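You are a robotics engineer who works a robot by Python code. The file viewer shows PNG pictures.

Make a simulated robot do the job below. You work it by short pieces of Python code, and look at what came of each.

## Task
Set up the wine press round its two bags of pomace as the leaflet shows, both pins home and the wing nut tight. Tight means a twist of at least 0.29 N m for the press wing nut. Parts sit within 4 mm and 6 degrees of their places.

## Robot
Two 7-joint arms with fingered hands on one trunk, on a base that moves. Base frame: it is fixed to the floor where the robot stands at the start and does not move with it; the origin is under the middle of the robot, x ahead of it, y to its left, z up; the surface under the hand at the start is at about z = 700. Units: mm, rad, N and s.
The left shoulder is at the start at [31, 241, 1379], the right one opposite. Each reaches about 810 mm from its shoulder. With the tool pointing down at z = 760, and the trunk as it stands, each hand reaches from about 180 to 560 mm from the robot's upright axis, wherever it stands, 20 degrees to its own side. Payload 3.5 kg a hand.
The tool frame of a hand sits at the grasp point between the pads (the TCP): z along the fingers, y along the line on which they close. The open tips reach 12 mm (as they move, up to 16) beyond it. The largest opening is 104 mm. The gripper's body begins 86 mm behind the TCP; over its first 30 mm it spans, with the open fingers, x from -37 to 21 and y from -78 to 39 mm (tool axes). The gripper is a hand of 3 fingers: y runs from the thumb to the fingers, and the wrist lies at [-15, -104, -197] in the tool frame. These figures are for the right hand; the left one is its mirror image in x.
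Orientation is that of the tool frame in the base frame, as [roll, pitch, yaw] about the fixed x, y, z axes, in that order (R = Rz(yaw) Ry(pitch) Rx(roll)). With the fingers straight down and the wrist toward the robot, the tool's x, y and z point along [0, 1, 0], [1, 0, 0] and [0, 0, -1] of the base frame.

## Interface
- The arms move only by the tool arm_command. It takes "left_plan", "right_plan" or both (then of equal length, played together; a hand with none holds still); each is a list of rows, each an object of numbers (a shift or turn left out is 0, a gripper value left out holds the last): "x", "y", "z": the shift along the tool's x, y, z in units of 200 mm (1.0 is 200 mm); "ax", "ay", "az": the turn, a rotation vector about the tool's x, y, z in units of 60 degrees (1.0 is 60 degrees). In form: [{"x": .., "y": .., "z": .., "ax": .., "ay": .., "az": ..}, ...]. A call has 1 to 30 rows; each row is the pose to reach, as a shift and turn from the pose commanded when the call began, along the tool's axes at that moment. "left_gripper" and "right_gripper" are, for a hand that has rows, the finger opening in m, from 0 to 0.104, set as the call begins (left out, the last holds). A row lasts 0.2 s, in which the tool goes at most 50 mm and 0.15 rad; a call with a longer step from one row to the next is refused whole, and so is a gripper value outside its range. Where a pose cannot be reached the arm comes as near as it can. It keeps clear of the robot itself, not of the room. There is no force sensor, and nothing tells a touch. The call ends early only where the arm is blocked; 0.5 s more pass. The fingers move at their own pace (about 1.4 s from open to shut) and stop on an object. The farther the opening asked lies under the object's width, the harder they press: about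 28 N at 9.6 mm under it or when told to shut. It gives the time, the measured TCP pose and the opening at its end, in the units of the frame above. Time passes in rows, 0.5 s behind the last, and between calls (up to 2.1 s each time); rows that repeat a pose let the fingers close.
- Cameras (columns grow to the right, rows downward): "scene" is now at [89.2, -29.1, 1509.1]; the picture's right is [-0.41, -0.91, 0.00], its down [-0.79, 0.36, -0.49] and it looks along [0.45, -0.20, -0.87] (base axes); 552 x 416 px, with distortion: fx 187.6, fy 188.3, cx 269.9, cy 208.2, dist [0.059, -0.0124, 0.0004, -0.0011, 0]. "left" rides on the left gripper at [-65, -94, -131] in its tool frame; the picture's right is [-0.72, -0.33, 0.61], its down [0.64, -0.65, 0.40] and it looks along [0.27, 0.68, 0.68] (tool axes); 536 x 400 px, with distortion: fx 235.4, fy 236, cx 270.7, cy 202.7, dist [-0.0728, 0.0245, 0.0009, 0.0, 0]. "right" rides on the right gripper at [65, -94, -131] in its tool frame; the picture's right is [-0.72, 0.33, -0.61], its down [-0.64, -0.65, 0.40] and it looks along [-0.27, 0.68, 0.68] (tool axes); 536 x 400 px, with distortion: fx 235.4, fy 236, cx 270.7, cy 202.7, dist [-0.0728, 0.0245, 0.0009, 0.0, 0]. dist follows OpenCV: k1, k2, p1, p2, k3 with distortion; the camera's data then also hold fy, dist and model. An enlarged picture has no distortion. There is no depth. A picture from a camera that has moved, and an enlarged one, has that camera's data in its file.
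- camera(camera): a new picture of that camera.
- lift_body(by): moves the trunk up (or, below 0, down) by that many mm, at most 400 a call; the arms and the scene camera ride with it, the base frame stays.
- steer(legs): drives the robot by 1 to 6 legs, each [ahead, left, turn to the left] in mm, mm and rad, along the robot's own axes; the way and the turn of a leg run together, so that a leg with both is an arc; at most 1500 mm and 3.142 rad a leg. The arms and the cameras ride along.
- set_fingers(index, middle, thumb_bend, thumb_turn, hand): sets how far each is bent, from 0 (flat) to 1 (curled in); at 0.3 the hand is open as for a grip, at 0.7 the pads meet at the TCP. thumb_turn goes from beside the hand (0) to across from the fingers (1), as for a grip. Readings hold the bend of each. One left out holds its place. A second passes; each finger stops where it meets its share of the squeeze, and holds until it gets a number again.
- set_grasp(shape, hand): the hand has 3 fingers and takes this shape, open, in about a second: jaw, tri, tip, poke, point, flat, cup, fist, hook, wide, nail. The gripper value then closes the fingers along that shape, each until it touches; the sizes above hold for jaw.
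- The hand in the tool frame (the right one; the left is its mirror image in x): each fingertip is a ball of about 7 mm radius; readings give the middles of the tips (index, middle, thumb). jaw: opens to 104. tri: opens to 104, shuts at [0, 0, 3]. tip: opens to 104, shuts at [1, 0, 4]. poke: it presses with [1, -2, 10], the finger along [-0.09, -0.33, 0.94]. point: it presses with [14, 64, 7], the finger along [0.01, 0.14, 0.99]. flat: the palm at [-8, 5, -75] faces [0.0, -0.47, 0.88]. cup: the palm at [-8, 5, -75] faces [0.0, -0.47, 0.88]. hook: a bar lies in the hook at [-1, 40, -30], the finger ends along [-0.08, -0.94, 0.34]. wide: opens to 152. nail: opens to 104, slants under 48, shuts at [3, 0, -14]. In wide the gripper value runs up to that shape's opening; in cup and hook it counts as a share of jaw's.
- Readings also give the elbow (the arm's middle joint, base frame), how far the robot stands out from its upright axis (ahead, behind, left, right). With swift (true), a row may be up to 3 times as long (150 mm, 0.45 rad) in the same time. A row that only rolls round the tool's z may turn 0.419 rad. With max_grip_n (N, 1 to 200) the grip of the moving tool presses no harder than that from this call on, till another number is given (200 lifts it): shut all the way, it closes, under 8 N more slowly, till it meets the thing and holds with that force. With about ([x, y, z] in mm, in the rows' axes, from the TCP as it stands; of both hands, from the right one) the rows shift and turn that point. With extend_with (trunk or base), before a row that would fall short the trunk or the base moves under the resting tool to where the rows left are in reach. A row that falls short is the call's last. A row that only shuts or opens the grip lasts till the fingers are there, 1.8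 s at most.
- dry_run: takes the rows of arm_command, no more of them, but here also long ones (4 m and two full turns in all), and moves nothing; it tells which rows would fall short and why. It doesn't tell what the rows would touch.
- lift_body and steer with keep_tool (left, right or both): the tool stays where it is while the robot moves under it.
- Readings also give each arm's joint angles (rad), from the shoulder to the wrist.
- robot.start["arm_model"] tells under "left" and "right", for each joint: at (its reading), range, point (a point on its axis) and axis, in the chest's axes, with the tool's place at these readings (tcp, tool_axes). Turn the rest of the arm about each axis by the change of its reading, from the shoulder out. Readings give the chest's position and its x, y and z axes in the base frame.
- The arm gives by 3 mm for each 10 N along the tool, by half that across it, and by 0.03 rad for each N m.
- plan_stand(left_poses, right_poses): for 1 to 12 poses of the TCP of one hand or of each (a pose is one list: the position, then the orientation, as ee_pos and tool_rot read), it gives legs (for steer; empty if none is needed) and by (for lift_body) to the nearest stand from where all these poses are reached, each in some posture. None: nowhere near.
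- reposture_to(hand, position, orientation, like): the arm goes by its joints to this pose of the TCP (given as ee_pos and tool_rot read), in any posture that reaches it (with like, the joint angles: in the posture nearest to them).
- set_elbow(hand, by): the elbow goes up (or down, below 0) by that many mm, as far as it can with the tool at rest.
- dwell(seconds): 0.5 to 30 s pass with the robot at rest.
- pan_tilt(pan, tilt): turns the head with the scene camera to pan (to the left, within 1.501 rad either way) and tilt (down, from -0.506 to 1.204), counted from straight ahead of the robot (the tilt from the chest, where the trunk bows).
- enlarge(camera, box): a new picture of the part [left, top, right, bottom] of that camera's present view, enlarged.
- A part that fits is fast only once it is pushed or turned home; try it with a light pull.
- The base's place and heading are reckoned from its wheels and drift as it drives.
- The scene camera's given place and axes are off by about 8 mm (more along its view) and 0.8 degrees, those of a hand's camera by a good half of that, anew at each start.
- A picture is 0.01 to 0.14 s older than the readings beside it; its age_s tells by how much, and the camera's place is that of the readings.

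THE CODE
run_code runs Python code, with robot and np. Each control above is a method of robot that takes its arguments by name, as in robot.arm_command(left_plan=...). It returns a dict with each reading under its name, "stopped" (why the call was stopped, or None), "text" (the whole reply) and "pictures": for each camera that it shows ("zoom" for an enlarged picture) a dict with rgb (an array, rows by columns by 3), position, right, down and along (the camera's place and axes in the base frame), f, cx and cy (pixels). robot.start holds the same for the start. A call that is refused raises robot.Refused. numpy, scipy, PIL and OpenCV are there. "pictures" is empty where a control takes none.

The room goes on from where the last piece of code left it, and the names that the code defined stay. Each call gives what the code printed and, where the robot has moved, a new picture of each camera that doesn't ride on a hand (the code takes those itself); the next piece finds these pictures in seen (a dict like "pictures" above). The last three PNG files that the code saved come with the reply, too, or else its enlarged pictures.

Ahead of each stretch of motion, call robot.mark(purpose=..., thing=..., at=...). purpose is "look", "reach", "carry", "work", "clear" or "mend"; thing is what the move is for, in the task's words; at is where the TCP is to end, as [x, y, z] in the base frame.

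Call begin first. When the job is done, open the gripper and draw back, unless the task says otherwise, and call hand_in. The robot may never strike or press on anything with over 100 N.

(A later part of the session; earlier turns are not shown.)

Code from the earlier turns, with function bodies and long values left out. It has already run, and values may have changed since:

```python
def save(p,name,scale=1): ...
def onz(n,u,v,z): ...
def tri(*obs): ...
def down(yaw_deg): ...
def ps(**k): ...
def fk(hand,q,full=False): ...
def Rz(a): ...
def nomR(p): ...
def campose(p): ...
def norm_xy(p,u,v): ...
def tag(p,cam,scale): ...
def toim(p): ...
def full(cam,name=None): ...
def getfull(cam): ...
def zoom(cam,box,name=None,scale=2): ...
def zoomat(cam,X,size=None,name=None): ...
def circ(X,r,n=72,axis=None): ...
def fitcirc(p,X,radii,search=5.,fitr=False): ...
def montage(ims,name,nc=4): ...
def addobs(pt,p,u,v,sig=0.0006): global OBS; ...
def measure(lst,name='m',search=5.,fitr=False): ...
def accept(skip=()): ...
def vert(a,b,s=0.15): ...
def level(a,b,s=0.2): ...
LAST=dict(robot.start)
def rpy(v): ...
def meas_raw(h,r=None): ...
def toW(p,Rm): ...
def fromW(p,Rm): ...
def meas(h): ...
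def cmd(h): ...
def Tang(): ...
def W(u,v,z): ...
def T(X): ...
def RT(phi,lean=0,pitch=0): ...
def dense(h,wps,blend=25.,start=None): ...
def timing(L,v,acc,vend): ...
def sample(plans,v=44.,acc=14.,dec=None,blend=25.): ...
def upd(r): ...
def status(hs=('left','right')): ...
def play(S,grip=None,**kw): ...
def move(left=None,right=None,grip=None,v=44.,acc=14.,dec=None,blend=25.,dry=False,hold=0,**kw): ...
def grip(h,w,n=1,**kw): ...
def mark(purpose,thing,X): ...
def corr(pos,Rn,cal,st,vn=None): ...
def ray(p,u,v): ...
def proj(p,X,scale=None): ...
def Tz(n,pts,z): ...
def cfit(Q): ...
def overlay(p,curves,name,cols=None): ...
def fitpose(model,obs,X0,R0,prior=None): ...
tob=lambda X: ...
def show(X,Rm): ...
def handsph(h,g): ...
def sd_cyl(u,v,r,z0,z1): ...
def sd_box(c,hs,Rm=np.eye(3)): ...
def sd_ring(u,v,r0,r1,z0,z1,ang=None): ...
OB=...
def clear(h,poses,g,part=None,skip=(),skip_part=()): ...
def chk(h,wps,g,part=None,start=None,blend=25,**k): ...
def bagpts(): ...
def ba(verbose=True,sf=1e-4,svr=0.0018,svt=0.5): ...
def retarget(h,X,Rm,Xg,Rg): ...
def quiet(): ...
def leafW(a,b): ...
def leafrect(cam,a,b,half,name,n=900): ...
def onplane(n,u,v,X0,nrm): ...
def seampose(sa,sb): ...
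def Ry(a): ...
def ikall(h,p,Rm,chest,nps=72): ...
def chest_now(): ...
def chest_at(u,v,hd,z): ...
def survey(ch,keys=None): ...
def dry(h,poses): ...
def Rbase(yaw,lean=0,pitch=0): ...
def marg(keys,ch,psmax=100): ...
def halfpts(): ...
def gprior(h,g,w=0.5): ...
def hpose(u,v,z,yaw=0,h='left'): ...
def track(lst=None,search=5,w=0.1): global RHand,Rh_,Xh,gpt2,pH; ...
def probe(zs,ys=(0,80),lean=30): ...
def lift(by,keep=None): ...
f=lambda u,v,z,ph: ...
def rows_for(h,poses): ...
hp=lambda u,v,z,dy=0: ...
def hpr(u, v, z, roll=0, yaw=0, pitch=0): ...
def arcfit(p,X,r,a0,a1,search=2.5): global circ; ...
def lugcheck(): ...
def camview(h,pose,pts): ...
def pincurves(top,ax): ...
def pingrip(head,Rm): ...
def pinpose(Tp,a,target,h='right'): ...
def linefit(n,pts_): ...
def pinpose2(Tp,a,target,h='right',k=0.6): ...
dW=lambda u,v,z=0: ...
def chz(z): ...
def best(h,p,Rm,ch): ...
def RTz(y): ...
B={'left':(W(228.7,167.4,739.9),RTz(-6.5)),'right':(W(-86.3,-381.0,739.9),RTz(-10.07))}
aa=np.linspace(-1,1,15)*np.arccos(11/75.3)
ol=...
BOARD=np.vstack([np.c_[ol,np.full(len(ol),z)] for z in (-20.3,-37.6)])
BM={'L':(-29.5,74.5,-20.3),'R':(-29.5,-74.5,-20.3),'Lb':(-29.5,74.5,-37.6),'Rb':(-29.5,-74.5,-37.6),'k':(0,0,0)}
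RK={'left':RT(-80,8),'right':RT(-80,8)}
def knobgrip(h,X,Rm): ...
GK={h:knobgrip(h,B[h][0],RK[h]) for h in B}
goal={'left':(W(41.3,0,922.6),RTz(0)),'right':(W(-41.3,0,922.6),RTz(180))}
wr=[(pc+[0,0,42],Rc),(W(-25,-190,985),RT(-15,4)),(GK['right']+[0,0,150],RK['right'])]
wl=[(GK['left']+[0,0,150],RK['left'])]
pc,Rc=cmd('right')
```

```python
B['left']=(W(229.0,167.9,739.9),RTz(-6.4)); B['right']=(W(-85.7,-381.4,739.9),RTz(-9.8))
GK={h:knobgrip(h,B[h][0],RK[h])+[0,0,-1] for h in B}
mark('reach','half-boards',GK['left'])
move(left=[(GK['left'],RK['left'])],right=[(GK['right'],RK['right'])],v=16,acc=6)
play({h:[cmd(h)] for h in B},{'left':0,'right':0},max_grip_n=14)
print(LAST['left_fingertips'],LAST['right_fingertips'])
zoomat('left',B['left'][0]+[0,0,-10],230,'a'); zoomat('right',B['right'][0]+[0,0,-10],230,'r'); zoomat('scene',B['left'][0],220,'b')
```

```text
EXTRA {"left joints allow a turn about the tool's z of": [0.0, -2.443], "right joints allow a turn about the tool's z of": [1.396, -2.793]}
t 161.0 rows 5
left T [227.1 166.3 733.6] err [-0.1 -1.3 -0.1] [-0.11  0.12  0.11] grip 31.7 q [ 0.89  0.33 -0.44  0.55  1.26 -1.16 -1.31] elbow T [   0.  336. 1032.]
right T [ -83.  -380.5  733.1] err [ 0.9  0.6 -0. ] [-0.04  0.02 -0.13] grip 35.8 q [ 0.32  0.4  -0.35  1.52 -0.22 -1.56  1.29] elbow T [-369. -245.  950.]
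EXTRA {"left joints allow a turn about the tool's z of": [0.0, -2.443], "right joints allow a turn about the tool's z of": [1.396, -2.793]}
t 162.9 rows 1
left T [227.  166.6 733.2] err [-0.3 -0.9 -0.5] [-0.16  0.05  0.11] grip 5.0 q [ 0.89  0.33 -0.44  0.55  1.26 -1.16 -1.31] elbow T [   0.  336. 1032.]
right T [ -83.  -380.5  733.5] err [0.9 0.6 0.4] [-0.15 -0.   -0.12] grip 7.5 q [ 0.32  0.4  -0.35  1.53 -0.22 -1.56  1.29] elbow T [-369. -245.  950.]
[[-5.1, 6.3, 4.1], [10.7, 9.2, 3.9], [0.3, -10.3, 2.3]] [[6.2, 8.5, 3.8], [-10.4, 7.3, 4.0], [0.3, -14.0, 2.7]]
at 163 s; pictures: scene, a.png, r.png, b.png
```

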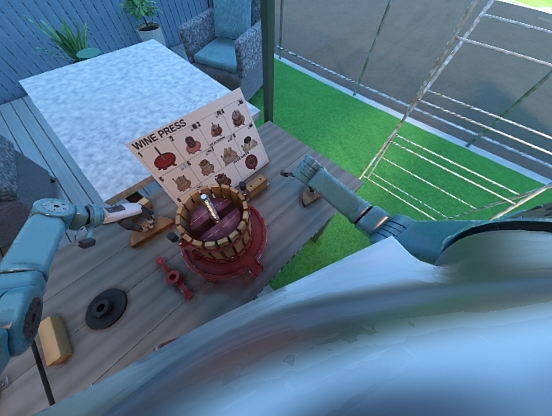

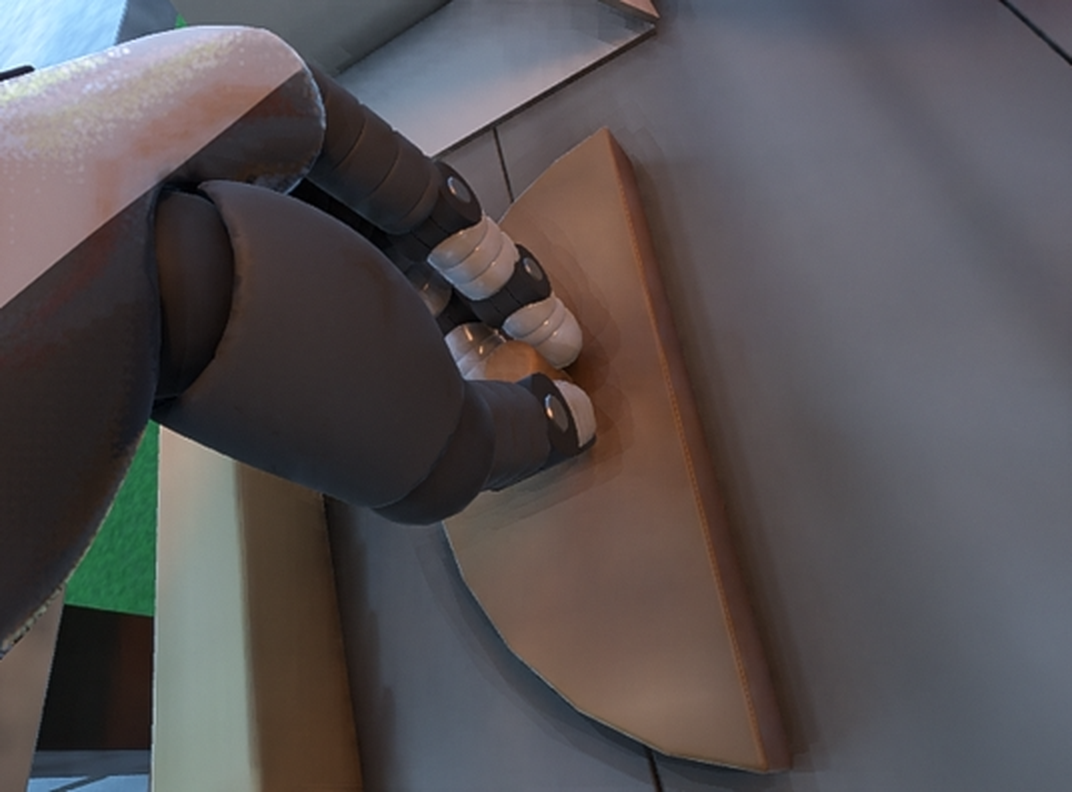

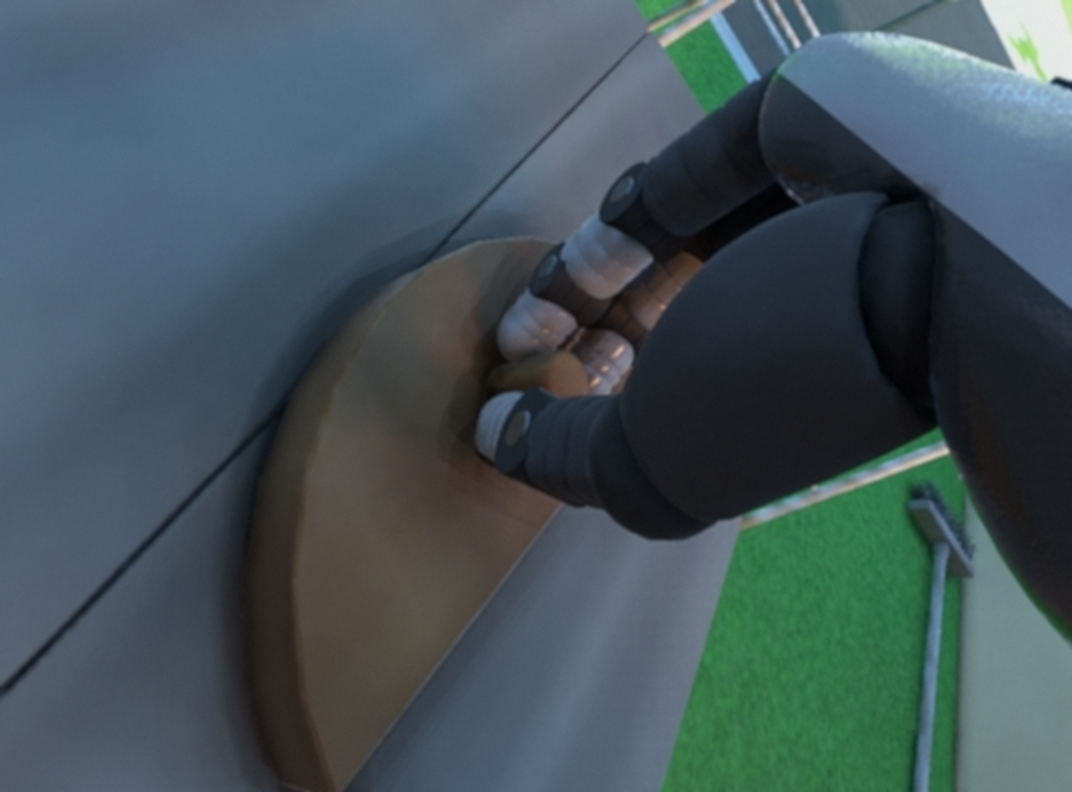

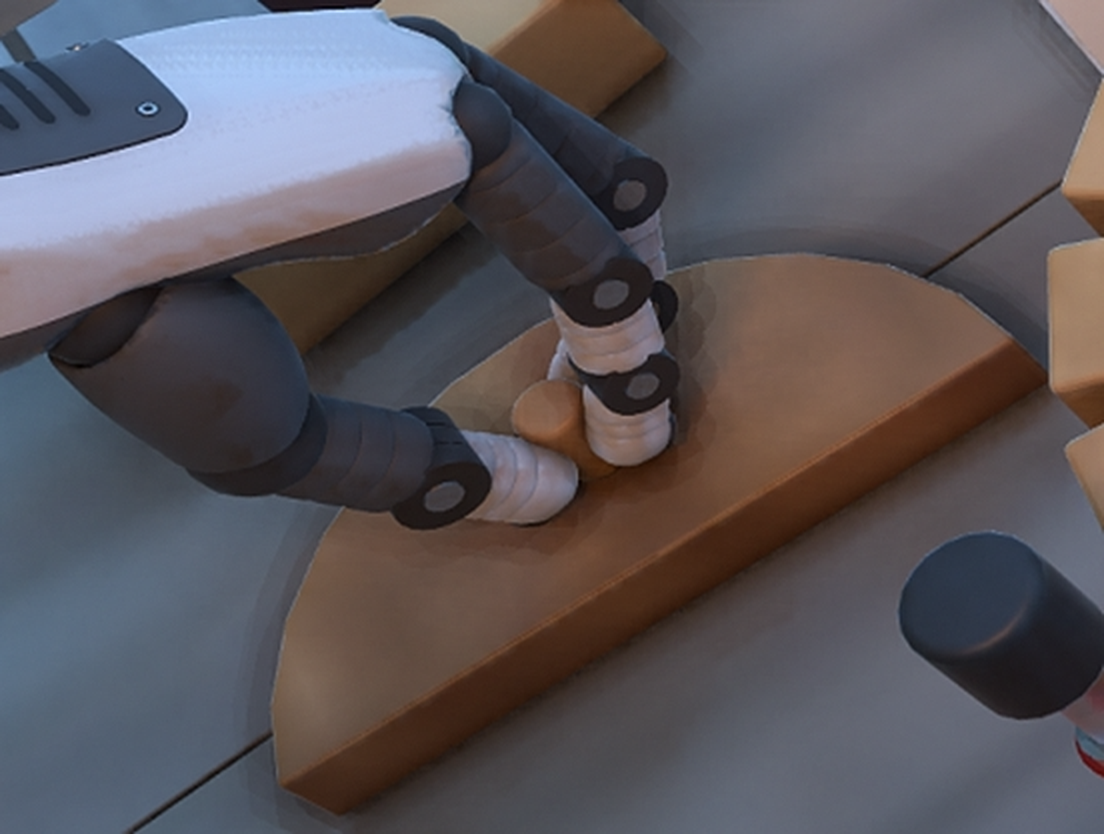

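```python
print(Tz('b',[(1009,337),(281,787)],719.6),Tz('b',[(548,409)],739.9),Tz('r',[(561,505),(336,788)],719.6))
PART={}
for h in B:
    pc,Rc=cmd(h); PART[h]=((BOARD@B[h][1].T+B[h][0])-pc)@Rc
pl,Rl=cmd('left'); pr,Rr=cmd('right')
hl=retarget('left',*B['left'],W(49,0,972),RTz(0)); hr=retarget('right',*B['right'],W(-49,0,972),RTz(180))
rz=lambda d:Rz(np.radians(d))
wl=[(pl+[0,0,60],Rl),(W(175,135,950),rz(3)@Rl),(W(85,45,985),hl[1]),hl]
wr=[(pr+[0,0,45],Rr),(W(-85,-355,870),rz(40)@Rr),(W(-85,-270,975),rz(105)@Rr),(W(-88,-150,995),rz(168)@Rr),(W(-68,-45,985),hr[1]),hr]
OB.pop('board2',None)
chk('left',wl,8,PART['left']); chk('right',wr,8,PART['right'])
move(left=wl,right=wr,dry=True)
```

```text
[[195.35  95.85]
 [208.22 244.12]] [[229.63 166.84]] [[-113.77 -373.58]
 [-100.34 -303.77]]
clear (mm, step of 107, sphere): {('hand', 'table'): (19.6, 0, 10), ('hand', 'stuff'): (-19.9, 0, 10), ('part', 'table'): (0.8, 0, 28), ('part', 'stuff'): (-25.3, 3, 31), ('part', 'rear'): (12.4, 106, 31), ('part', 'spindle'): (10.5, 106, 21), ('part', 'pinL'): (24.5, 103, 42), ('part', 'front'): (23.4, 106, 28), ('hand', 'spindle'): (26.9, 106, 0), ('part', 'pinR'): (26.4, 106, 28)}
clear (mm, step of 301, sphere): {('hand', 'table'): (19.7, 0, 0), ('part', 'table'): (0.8, 0, 28), ('part', 'pinR'): (19.9, 294, 42), ('part', 'spindle'): (10.5, 300, 21), ('part', 'front'): (12.4, 300, 31), ('part', 'rear'): (23.4, 300, 42), ('hand', 'spindle'): (28.8, 300, 10), ('part', 'pinL'): (26.0, 300, 28)}
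30 rows: every row is in reach
left fingertips at the last pose, as now bent (base frame): [[448.0, -283.0, 962.0], [465.0, -287.0, 960.0], [456.0, -266.0, 962.0]]
right fingertips at the last pose, as now bent (base frame): [[357.0, -232.0, 960.0], [374.0, -234.0, 962.0], [363.0, -254.0, 962.0]]
at 163 s; pictures: scene
```

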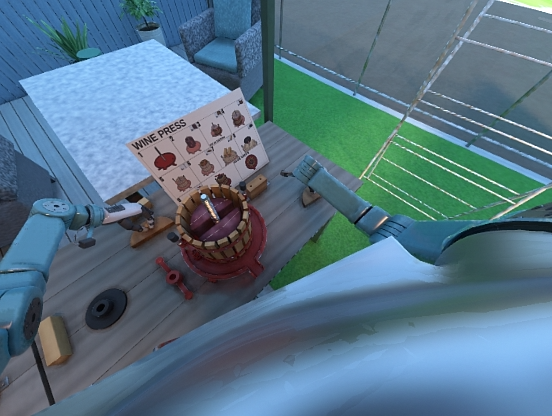

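```python
B['left']=(W(230.3,167.2,739.9),RTz(-5.0)); B['right']=(W(-85.2,-380.6,739.9),RTz(-10.8))
hl=retarget('left',*B['left'],W(49,0,972),RTz(0)); hr=retarget('right',*B['right'],W(-49,0,972),RTz(180))
wl[-2:]=[(W(85,45,985),hl[1]),hl]; wr[-2:]=[(W(-68,-45,985),hr[1]),hr]
mark('carry','half-boards',W(40,0,917))
move(left=wl,right=wr)
zoomat('left',W(10,0,940),260,'a'); zoomat('right',W(-10,0,940),260,'r'); zoomat('scene',W(0,0,940),260,'b')
```

```text
EXTRA {"left joints allow a turn about the tool's z of": [2.967, -1.047], "right joints allow a turn about the tool's z of": [2.094, -1.745]}
EXTRA {"left joints allow a turn about the tool's z of": [2.967, -1.047], "right joints allow a turn about the tool's z of": [2.094, -1.571]}
t 169.9 rows 31
left T [ 46.6   0.2 965.9] err [0.7 0.1 0.1] [-0.01 -0.1  -0.26] grip 1.8 q [ 0.79  0.3  -0.64  1.93  0.9  -1.57  0.07] elbow T [ -27.  332. 1007.]
right T [-52.1   2.2 964.5] err [-1.7  1.9 -0.7] [ 0.23 -0.18  0.06] grip 6.5 q [ 0.95  0.31 -0.88  1.89  1.47 -1.66 -1.02] elbow T [-215. -266. 1038.]
at 170 s; pictures: scene, a.png, r.png, b.png
```

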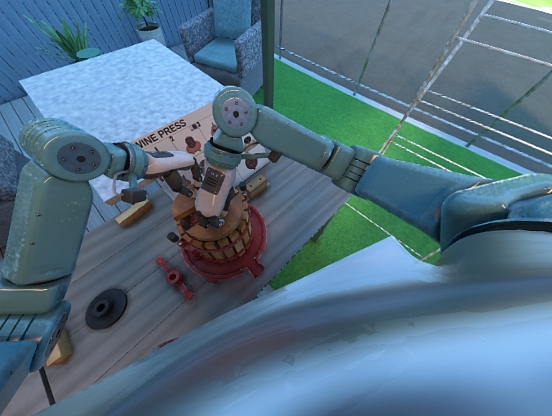

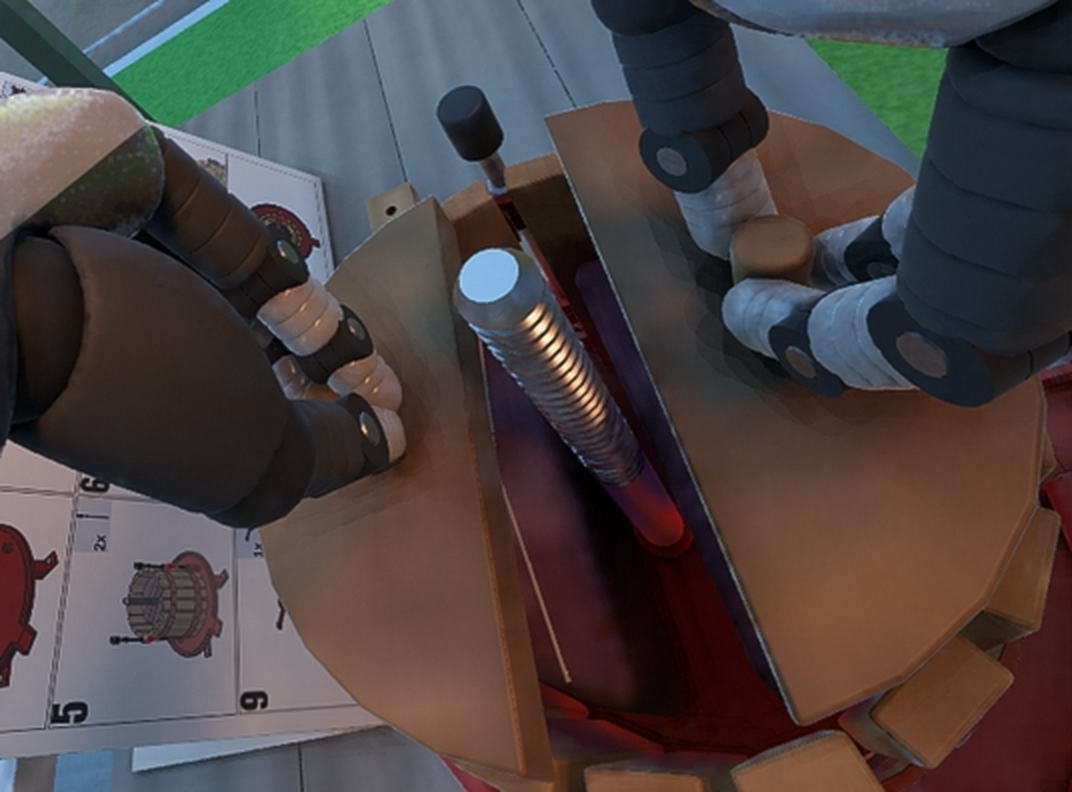

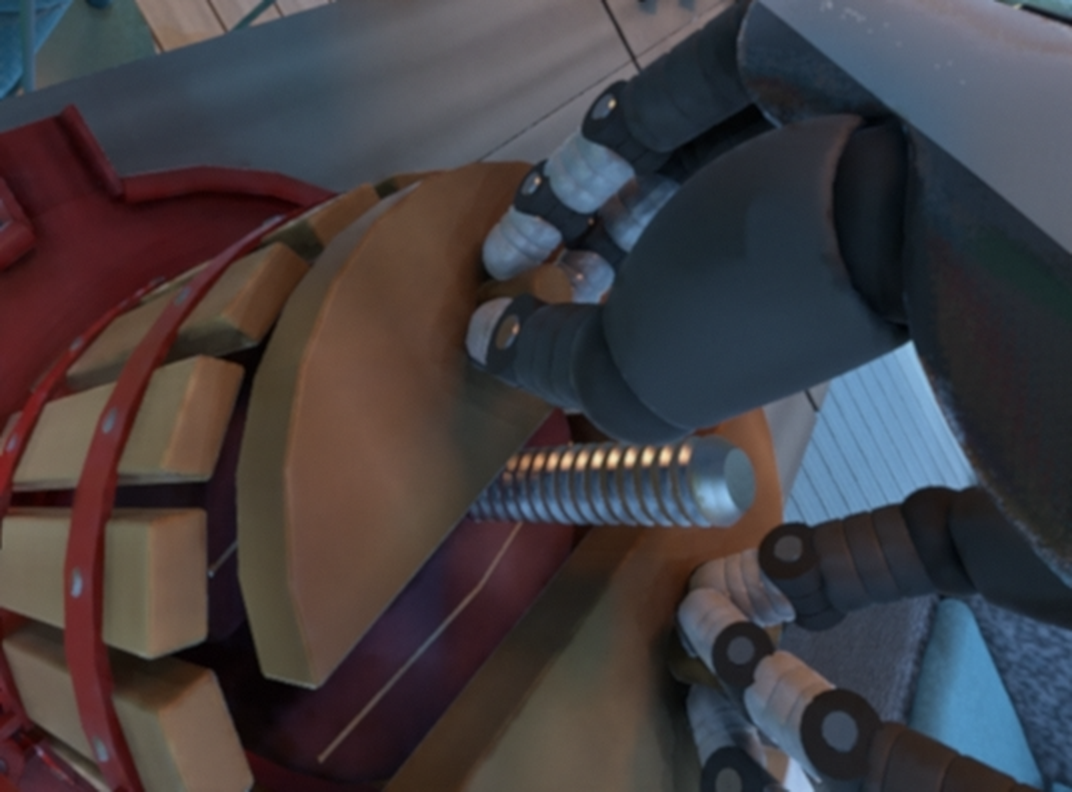

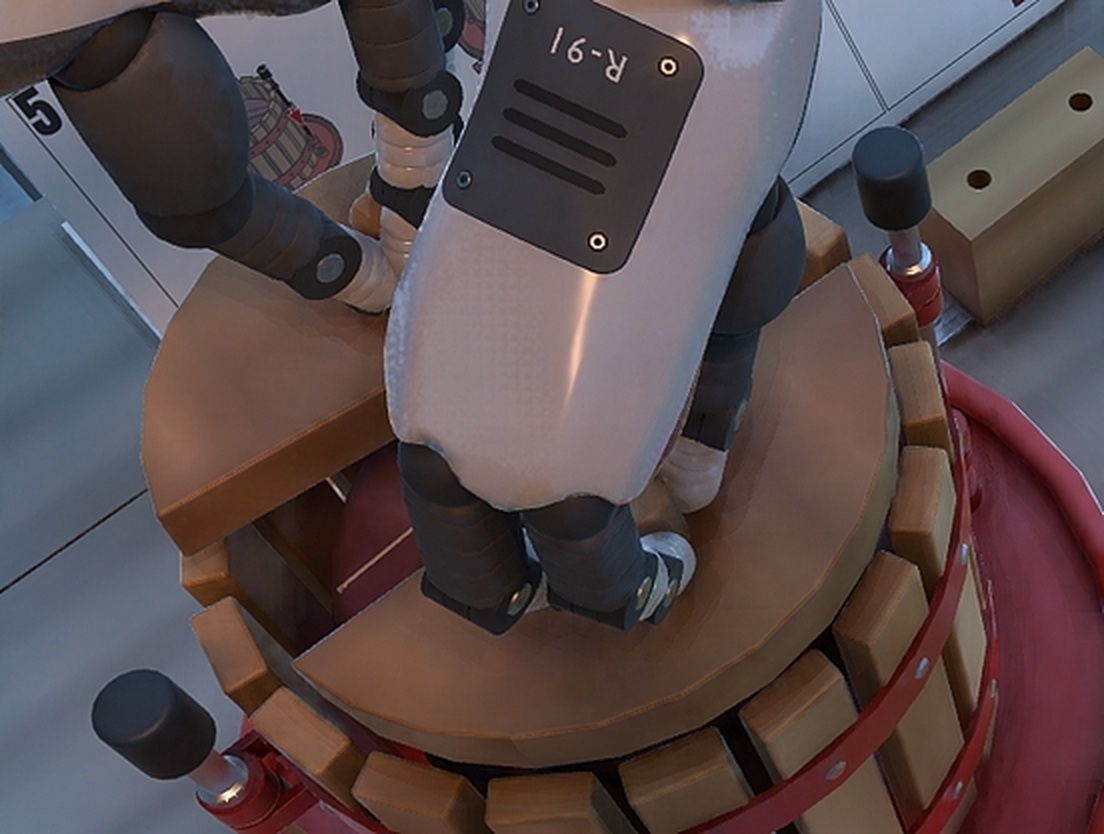

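```python
print(LAST['left_fingertips'],LAST['right_fingertips'])
print('top a',Tz('a',[(490,276)],994.2),'r',Tz('r',[(740,481)],994.2), 'pins b',Tz('b',[(143,710),(888,152)],944.5))
XF,RF=fitpose(BM,[('a','L',545,117),('a','R',799,725),('a','k',770,243),('r','L',312,688),('r','Lb',262,678),('b','R',292,662),('b','L',849,262)],W(-49,0,972),RTz(180)); show(XF,RF)
XR,RR=fitpose(BM,[('a','R',432,197),('a','L',523,776),('b','L',160,515),('b','Lb',184,556),('b','k',372,212)],W(49,0,972),RTz(0)); show(XR,RR)
zoomat('right',W(35,-30,950),220,'r2')
overlay('r2',[BOARD@RR.T+XR,circ(XR,6.7,16),BOARD@RF.T+XF],'r2o'); overlay('a',[BOARD@RR.T+XR,circ(XR,6.7,16),BOARD@RF.T+XF],'ao'); overlay('b',[BOARD@RR.T+XR,circ(XR,6.7,16),BOARD@RF.T+XF],'bo')
```

```text
[[-5.0, -2.0, 2.3], [12.4, 9.8, 4.4], [-0.5, -10.0, 3.1]] [[6.1, 7.7, 3.7], [-11.8, 6.9, 3.9], [1.6, -11.8, 2.1]]
top a [[ 0.24 -0.08]] r [[ 0.92 -0.58]] pins b [[  -1.85  103.82]
 [  -0.44 -105.41]]
fit rms 0.25
part T [-49.5   1.4 970.4] rpy [  1.2   0.  177.8]
fit rms 0.29
part T [ 53.8  -0.8 968.8] rpy [ 4.2  2.5 -3.9]
at 170 s; pictures: r2o.png, ao.png, bo.png
```

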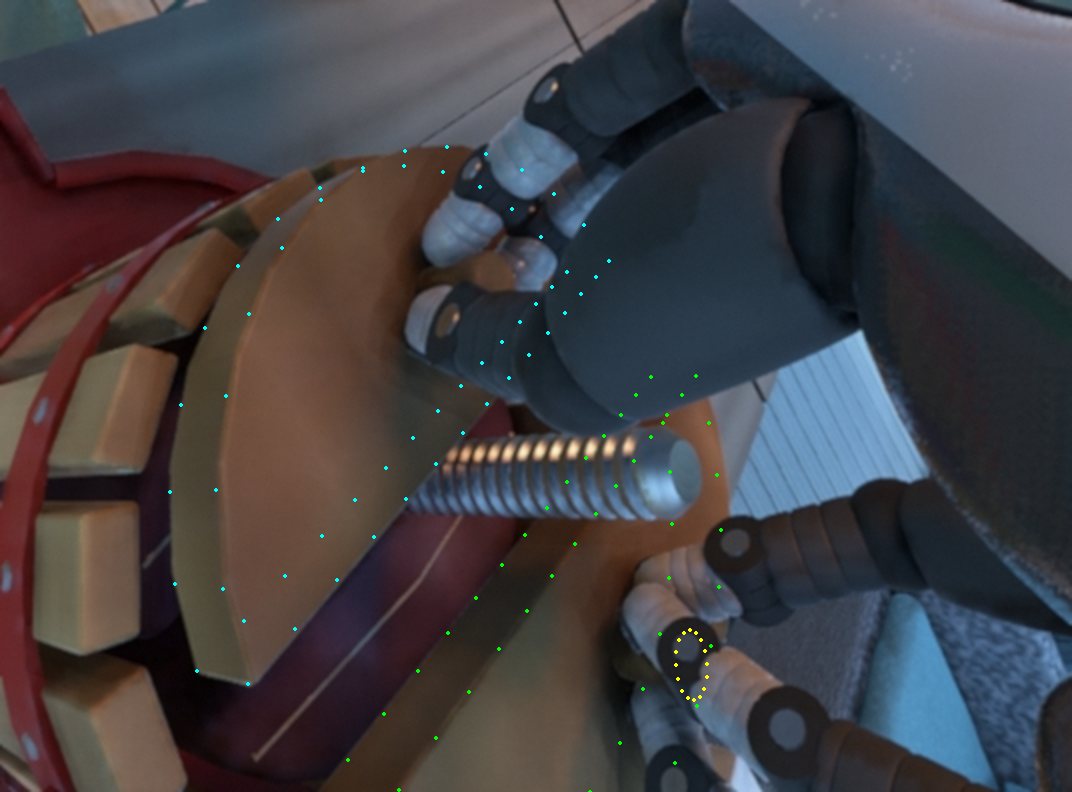

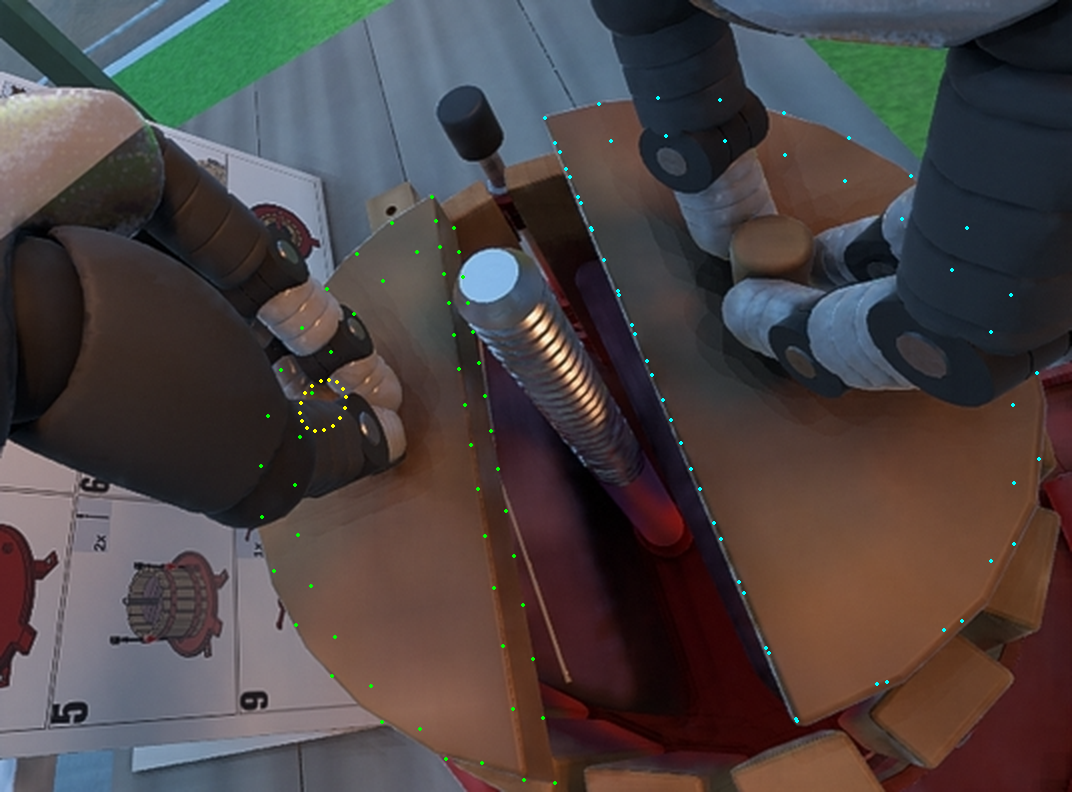

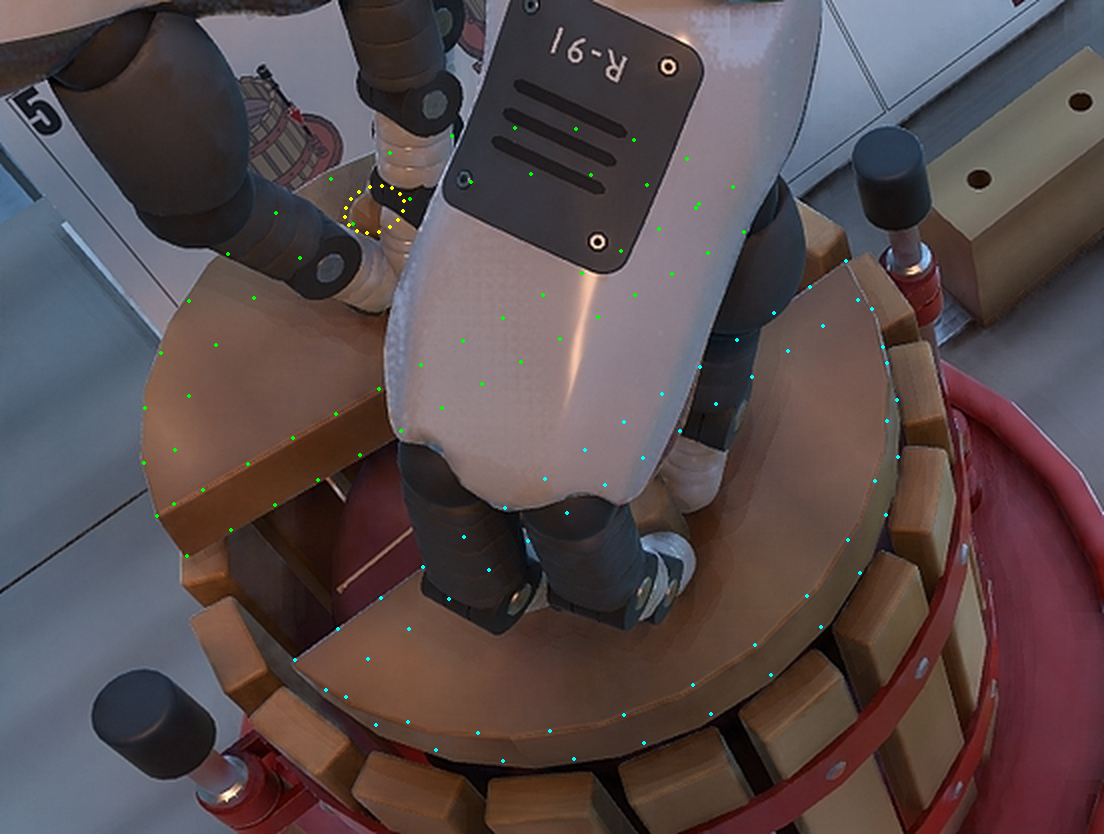

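```python
def ret2(h,X,Rm,Xg,Rg,k=0.6):
    pm,_=meas(h); pc,Rc=cmd(h); p=k*pm+(1-k)*pc; D=Rg@Rm.T; return Xg+D@(p-X),D@Rc
l1=ret2('left',XR,RR,W(42.2,0,966),RTz(0)); r1=ret2('right',XF,RF,W(-42.4,0,966),RTz(180))
wl=[l1,(l1[0]+[0,0,-41],l1[1])]; wr=[r1,(r1[0]+[0,0,-41],r1[1])]
move(left=wl,right=wr,v=14,acc=6,blend=5)
print(LAST['left_fingertips'],LAST['right_fingertips'])
zoomat('left',W(10,0,905),260,'a'); zoomat('right',W(10,-15,905),260,'r'); zoomat('scene',W(0,0,910),240,'b')
```

```text
EXTRA {"left joints allow a turn about the tool's z of": [3.142, -1.222], "right joints allow a turn about the tool's z of": [2.269, -1.571]}
t 172.0 rows 8
left T [ 34.9  -1.  921.6] err [ 0.1 -1.2 -0.1] [ 0.21  0.06 -0.15] grip 1.8 q [ 0.62  0.34 -0.67  2.    0.76 -1.4   0.08] elbow T [-57. 360. 976.]
right T [-45.7   1.1 919.9] err [-1.4  1.1  0.5] [0.1  0.   0.16] grip 3.7 q [ 0.89  0.32 -0.92  1.8   1.44 -1.6  -1.18] elbow T [-229. -258. 1024.]
[[-5.0, -2.0, 2.3], [12.4, 9.8, 4.4], [-0.5, -10.0, 3.1]] [[6.2, 8.9, 3.6], [-12.1, 6.1, 2.6], [2.1, -11.3, 2.5]]
at 172 s; pictures: scene, a.png, r.png, b.png
```

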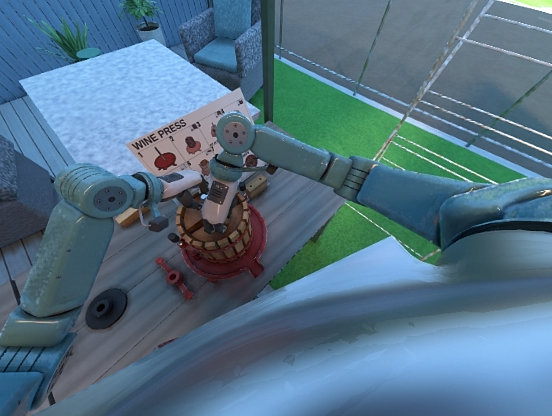

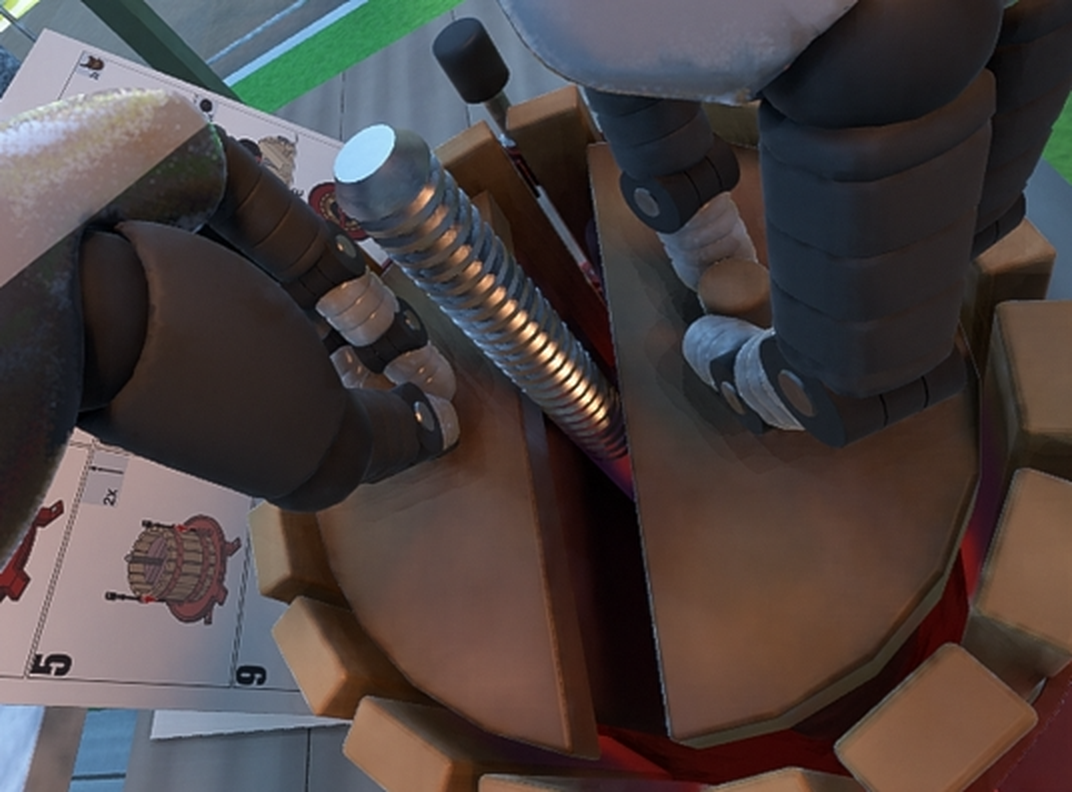

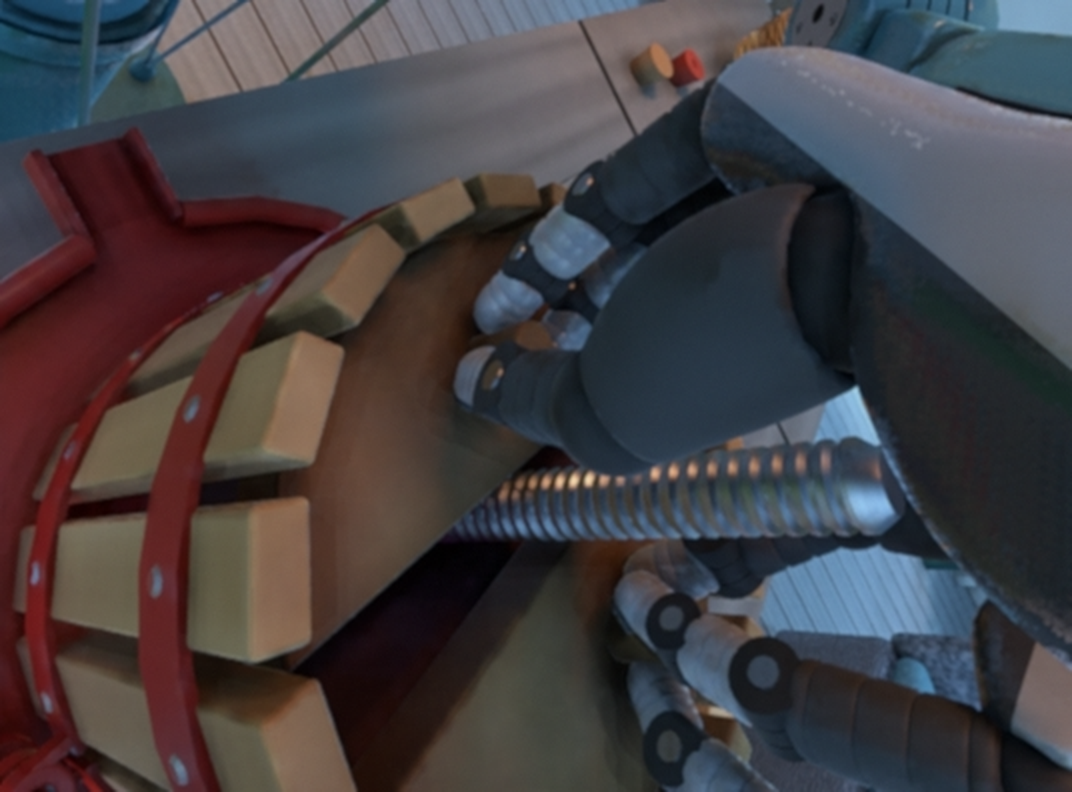

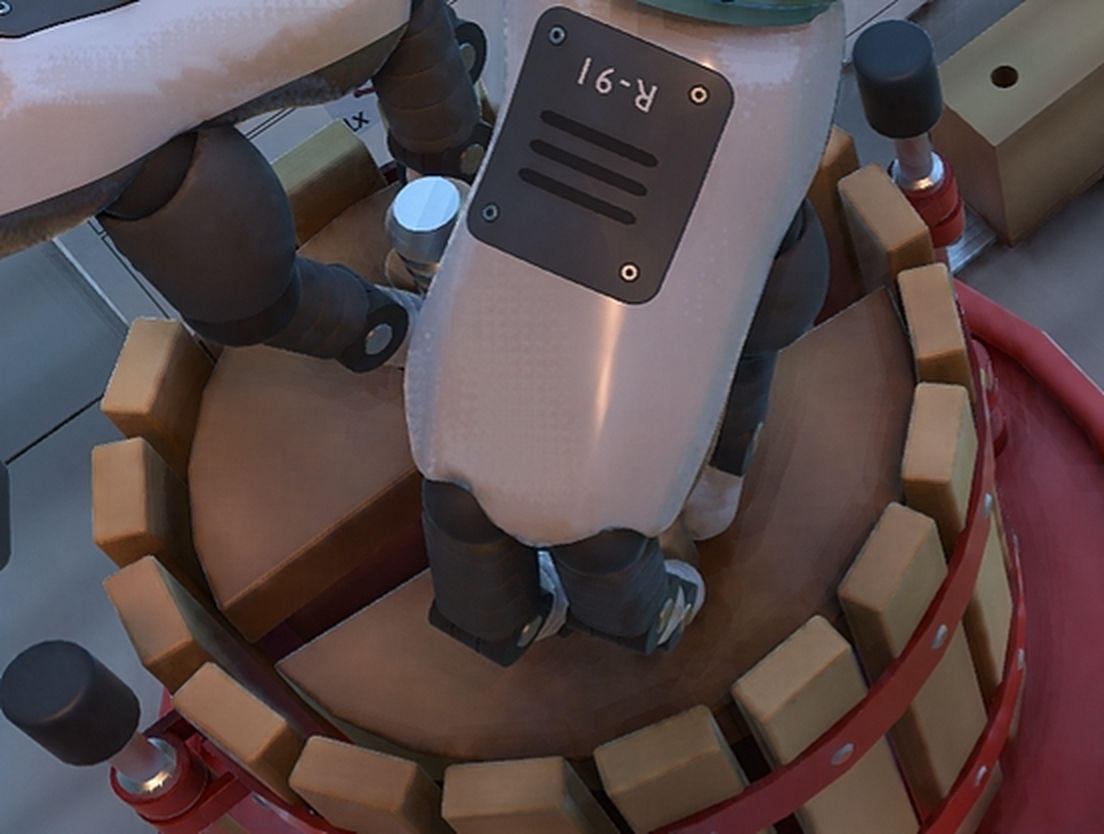

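```python
print('top a',Tz('a',[(365,154)],994.2),'b',Tz('b',[(427,203)],994.2))
XF,RF=fitpose(BM,[('a','L',588,145),('a','R',671,738),('a','k',735,287),('b','R',275,663),('b','L',887,286)],W(-42,0,925),RTz(180)); show(XF,RF)
XR,RR=fitpose(BM,[('a','R',473,195),('a','L',571,751),('a','Lb',599,758),('b','L',222,608),('b','Lb',248,642),('b','k',411,263)],W(42,0,925),RTz(0)); show(XR,RR)
for k in 'abr': overlay(k,[BOARD@RR.T+XR,circ(XR,6.7,16),BOARD@RF.T+XF,circ(XF,6.7,16)],k+'o')
```

```text
top a [[ 0.29 -0.08]] b [[-0.1  -0.04]]
fit rms 0.16
part T [-43.4   1.9 925.9] rpy [ -0.5  -0.1 173.2]
fit rms 0.52
part T [ 43.    0.2 927. ] rpy [ 0.1 -3.6  1.4]
at 172 s; pictures: ao.png, bo.png, ro.png
```

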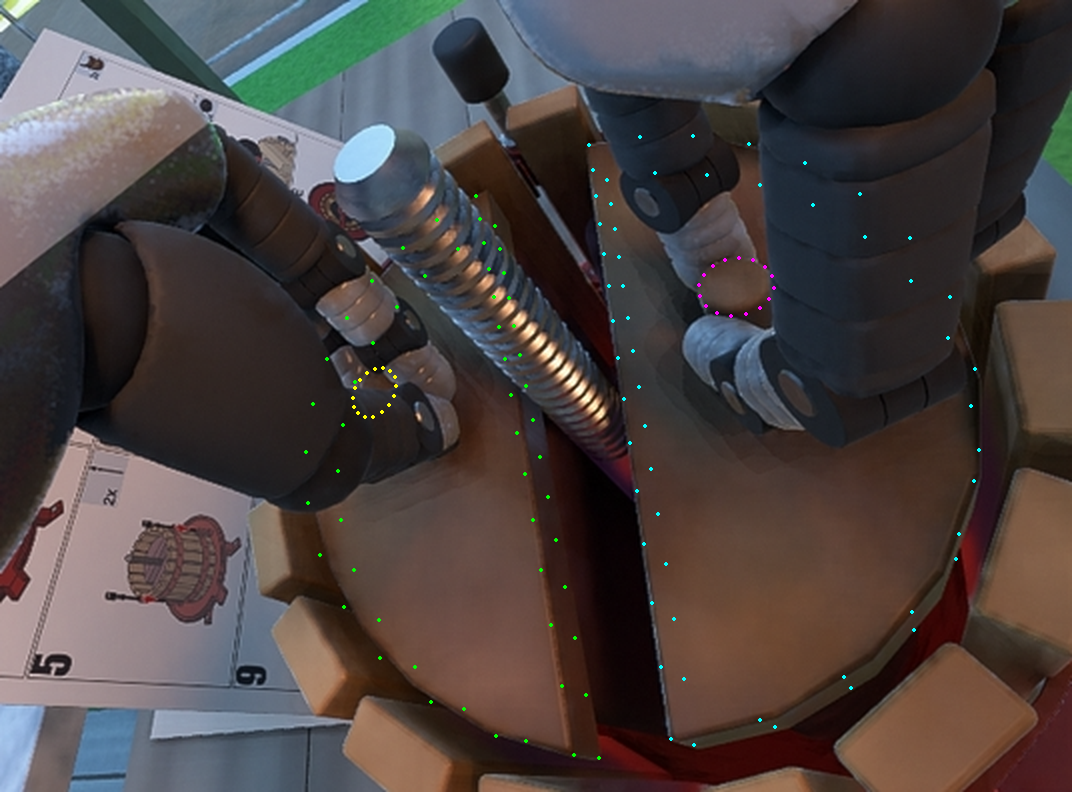

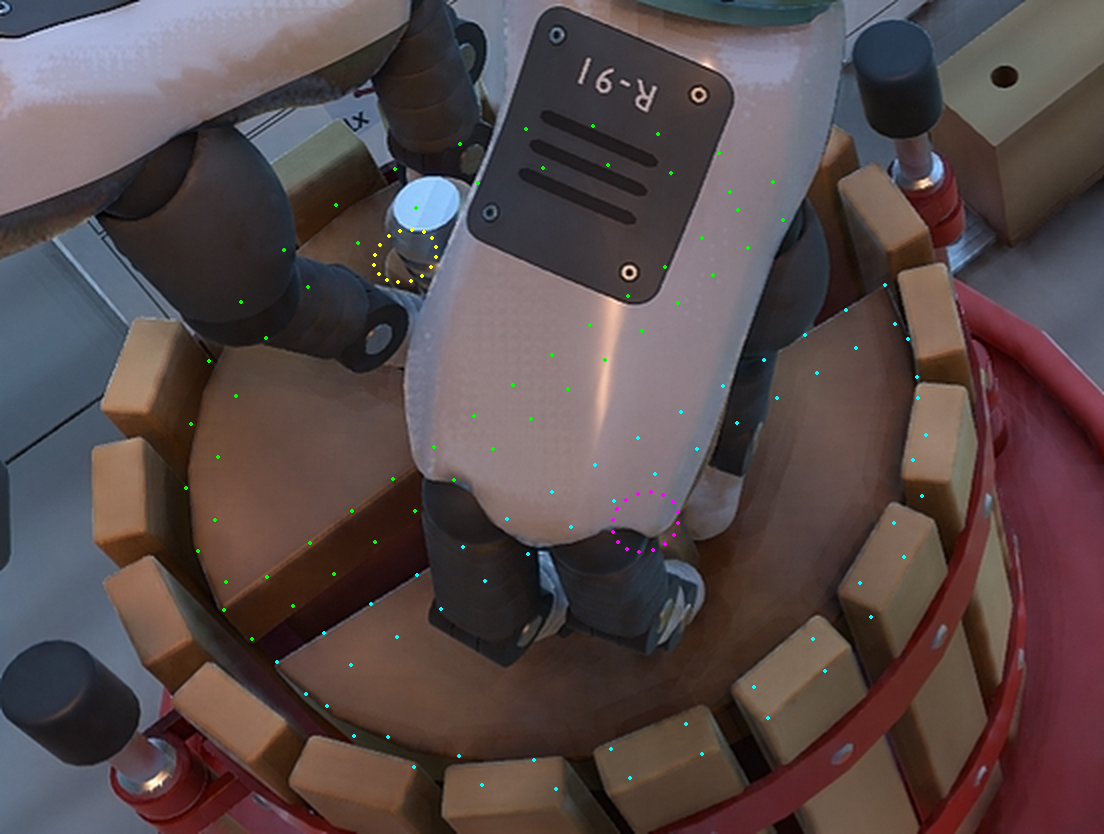

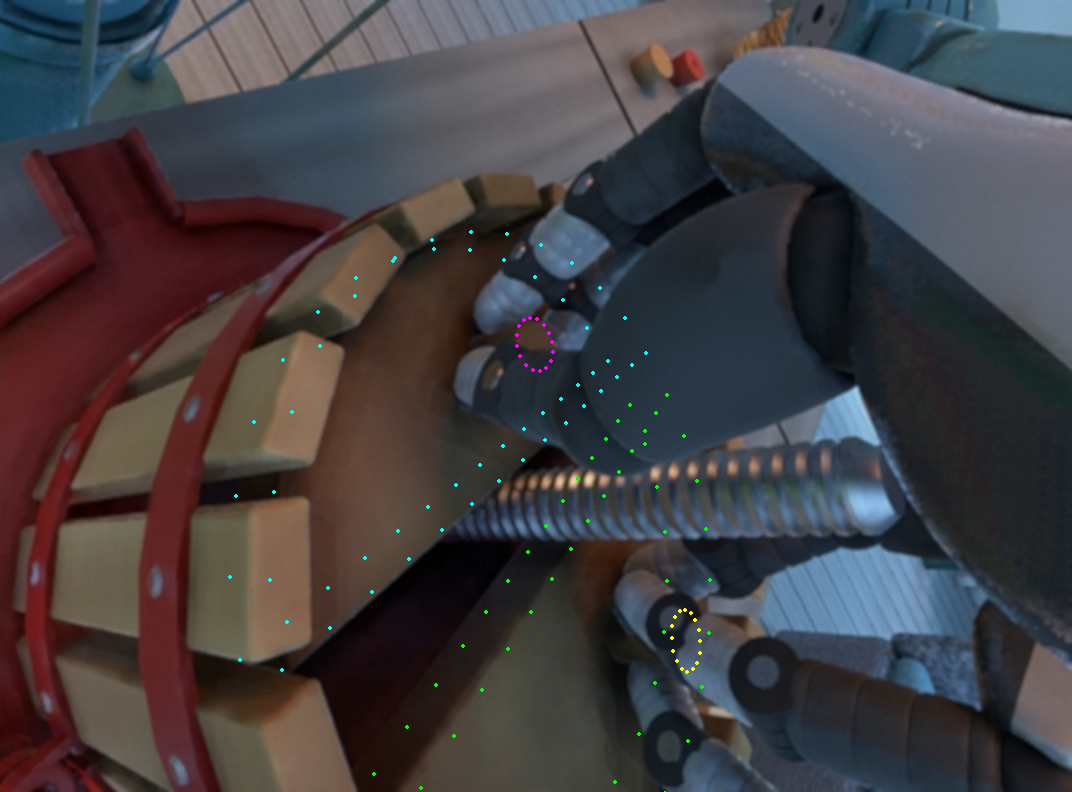

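```python
XR,RR=fitpose(BM,[('a','R',473,195),('a','L',571,751),('a','Lb',599,758),('b','L',222,608),('b','Lb',248,642)],W(42,0,925),RTz(0),prior=lambda X,R:[R[2,0]*20,R[2,1]*10]); show(XR,RR)
l1=ret2('left',XR,RR,W(41.0,0,924.5),RTz(0),k=0.3); r1=ret2('right',XF,RF,W(-41.0,0,924.5),RTz(180),k=0.3)
print(T(l1[0]),T(r1[0]))
play({'left':[l1,l1,(l1[0]+[0,0,-3],l1[1])],'right':[r1,r1,(r1[0]+[0,0,-3],r1[1])]})
print(LAST['left_fingertips'],LAST['right_fingertips'])
zoomat('left',W(10,0,905),260,'a'); zoomat('right',W(10,-15,905),260,'r'); zoomat('scene',W(0,0,910),240,'b')
```

```text
fit rms 0.21
part T [ 44.2   0.2 927.1] rpy [ 0.6 -0.7  1.7]
[ 31.56  -0.22 919.21] [-42.12  -1.73 918.2 ]
EXTRA {"left joints allow a turn about the tool's z of": [2.967, -1.222], "right joints allow a turn about the tool's z of": [2.443, -1.571]}
t 172.9 rows 3
left T [ 32.5  -1.2 918.6] err [ 1.  -0.9  2.4] [-0.09  0.01  0.05] grip 2.6 q [ 0.61  0.35 -0.66  1.99  0.79 -1.37  0.04] elbow T [-62. 362. 979.]
right T [-43.6  -1.1 917.6] err [-1.5  0.6  2.4] [ 0.07 -0.19  0.16] grip 6.4 q [ 0.92  0.29 -0.94  1.74  1.48 -1.65 -1.29] elbow T [-220. -253. 1029.]
[[-5.0, -2.0, 2.3], [12.4, 9.8, 4.4], [1.0, -10.4, 3.4]] [[6.9, 8.4, 2.6], [-12.1, 6.1, 2.6], [2.2, -10.5, 2.5]]
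at 173 s; pictures: scene, a.png, r.png, b.png
```

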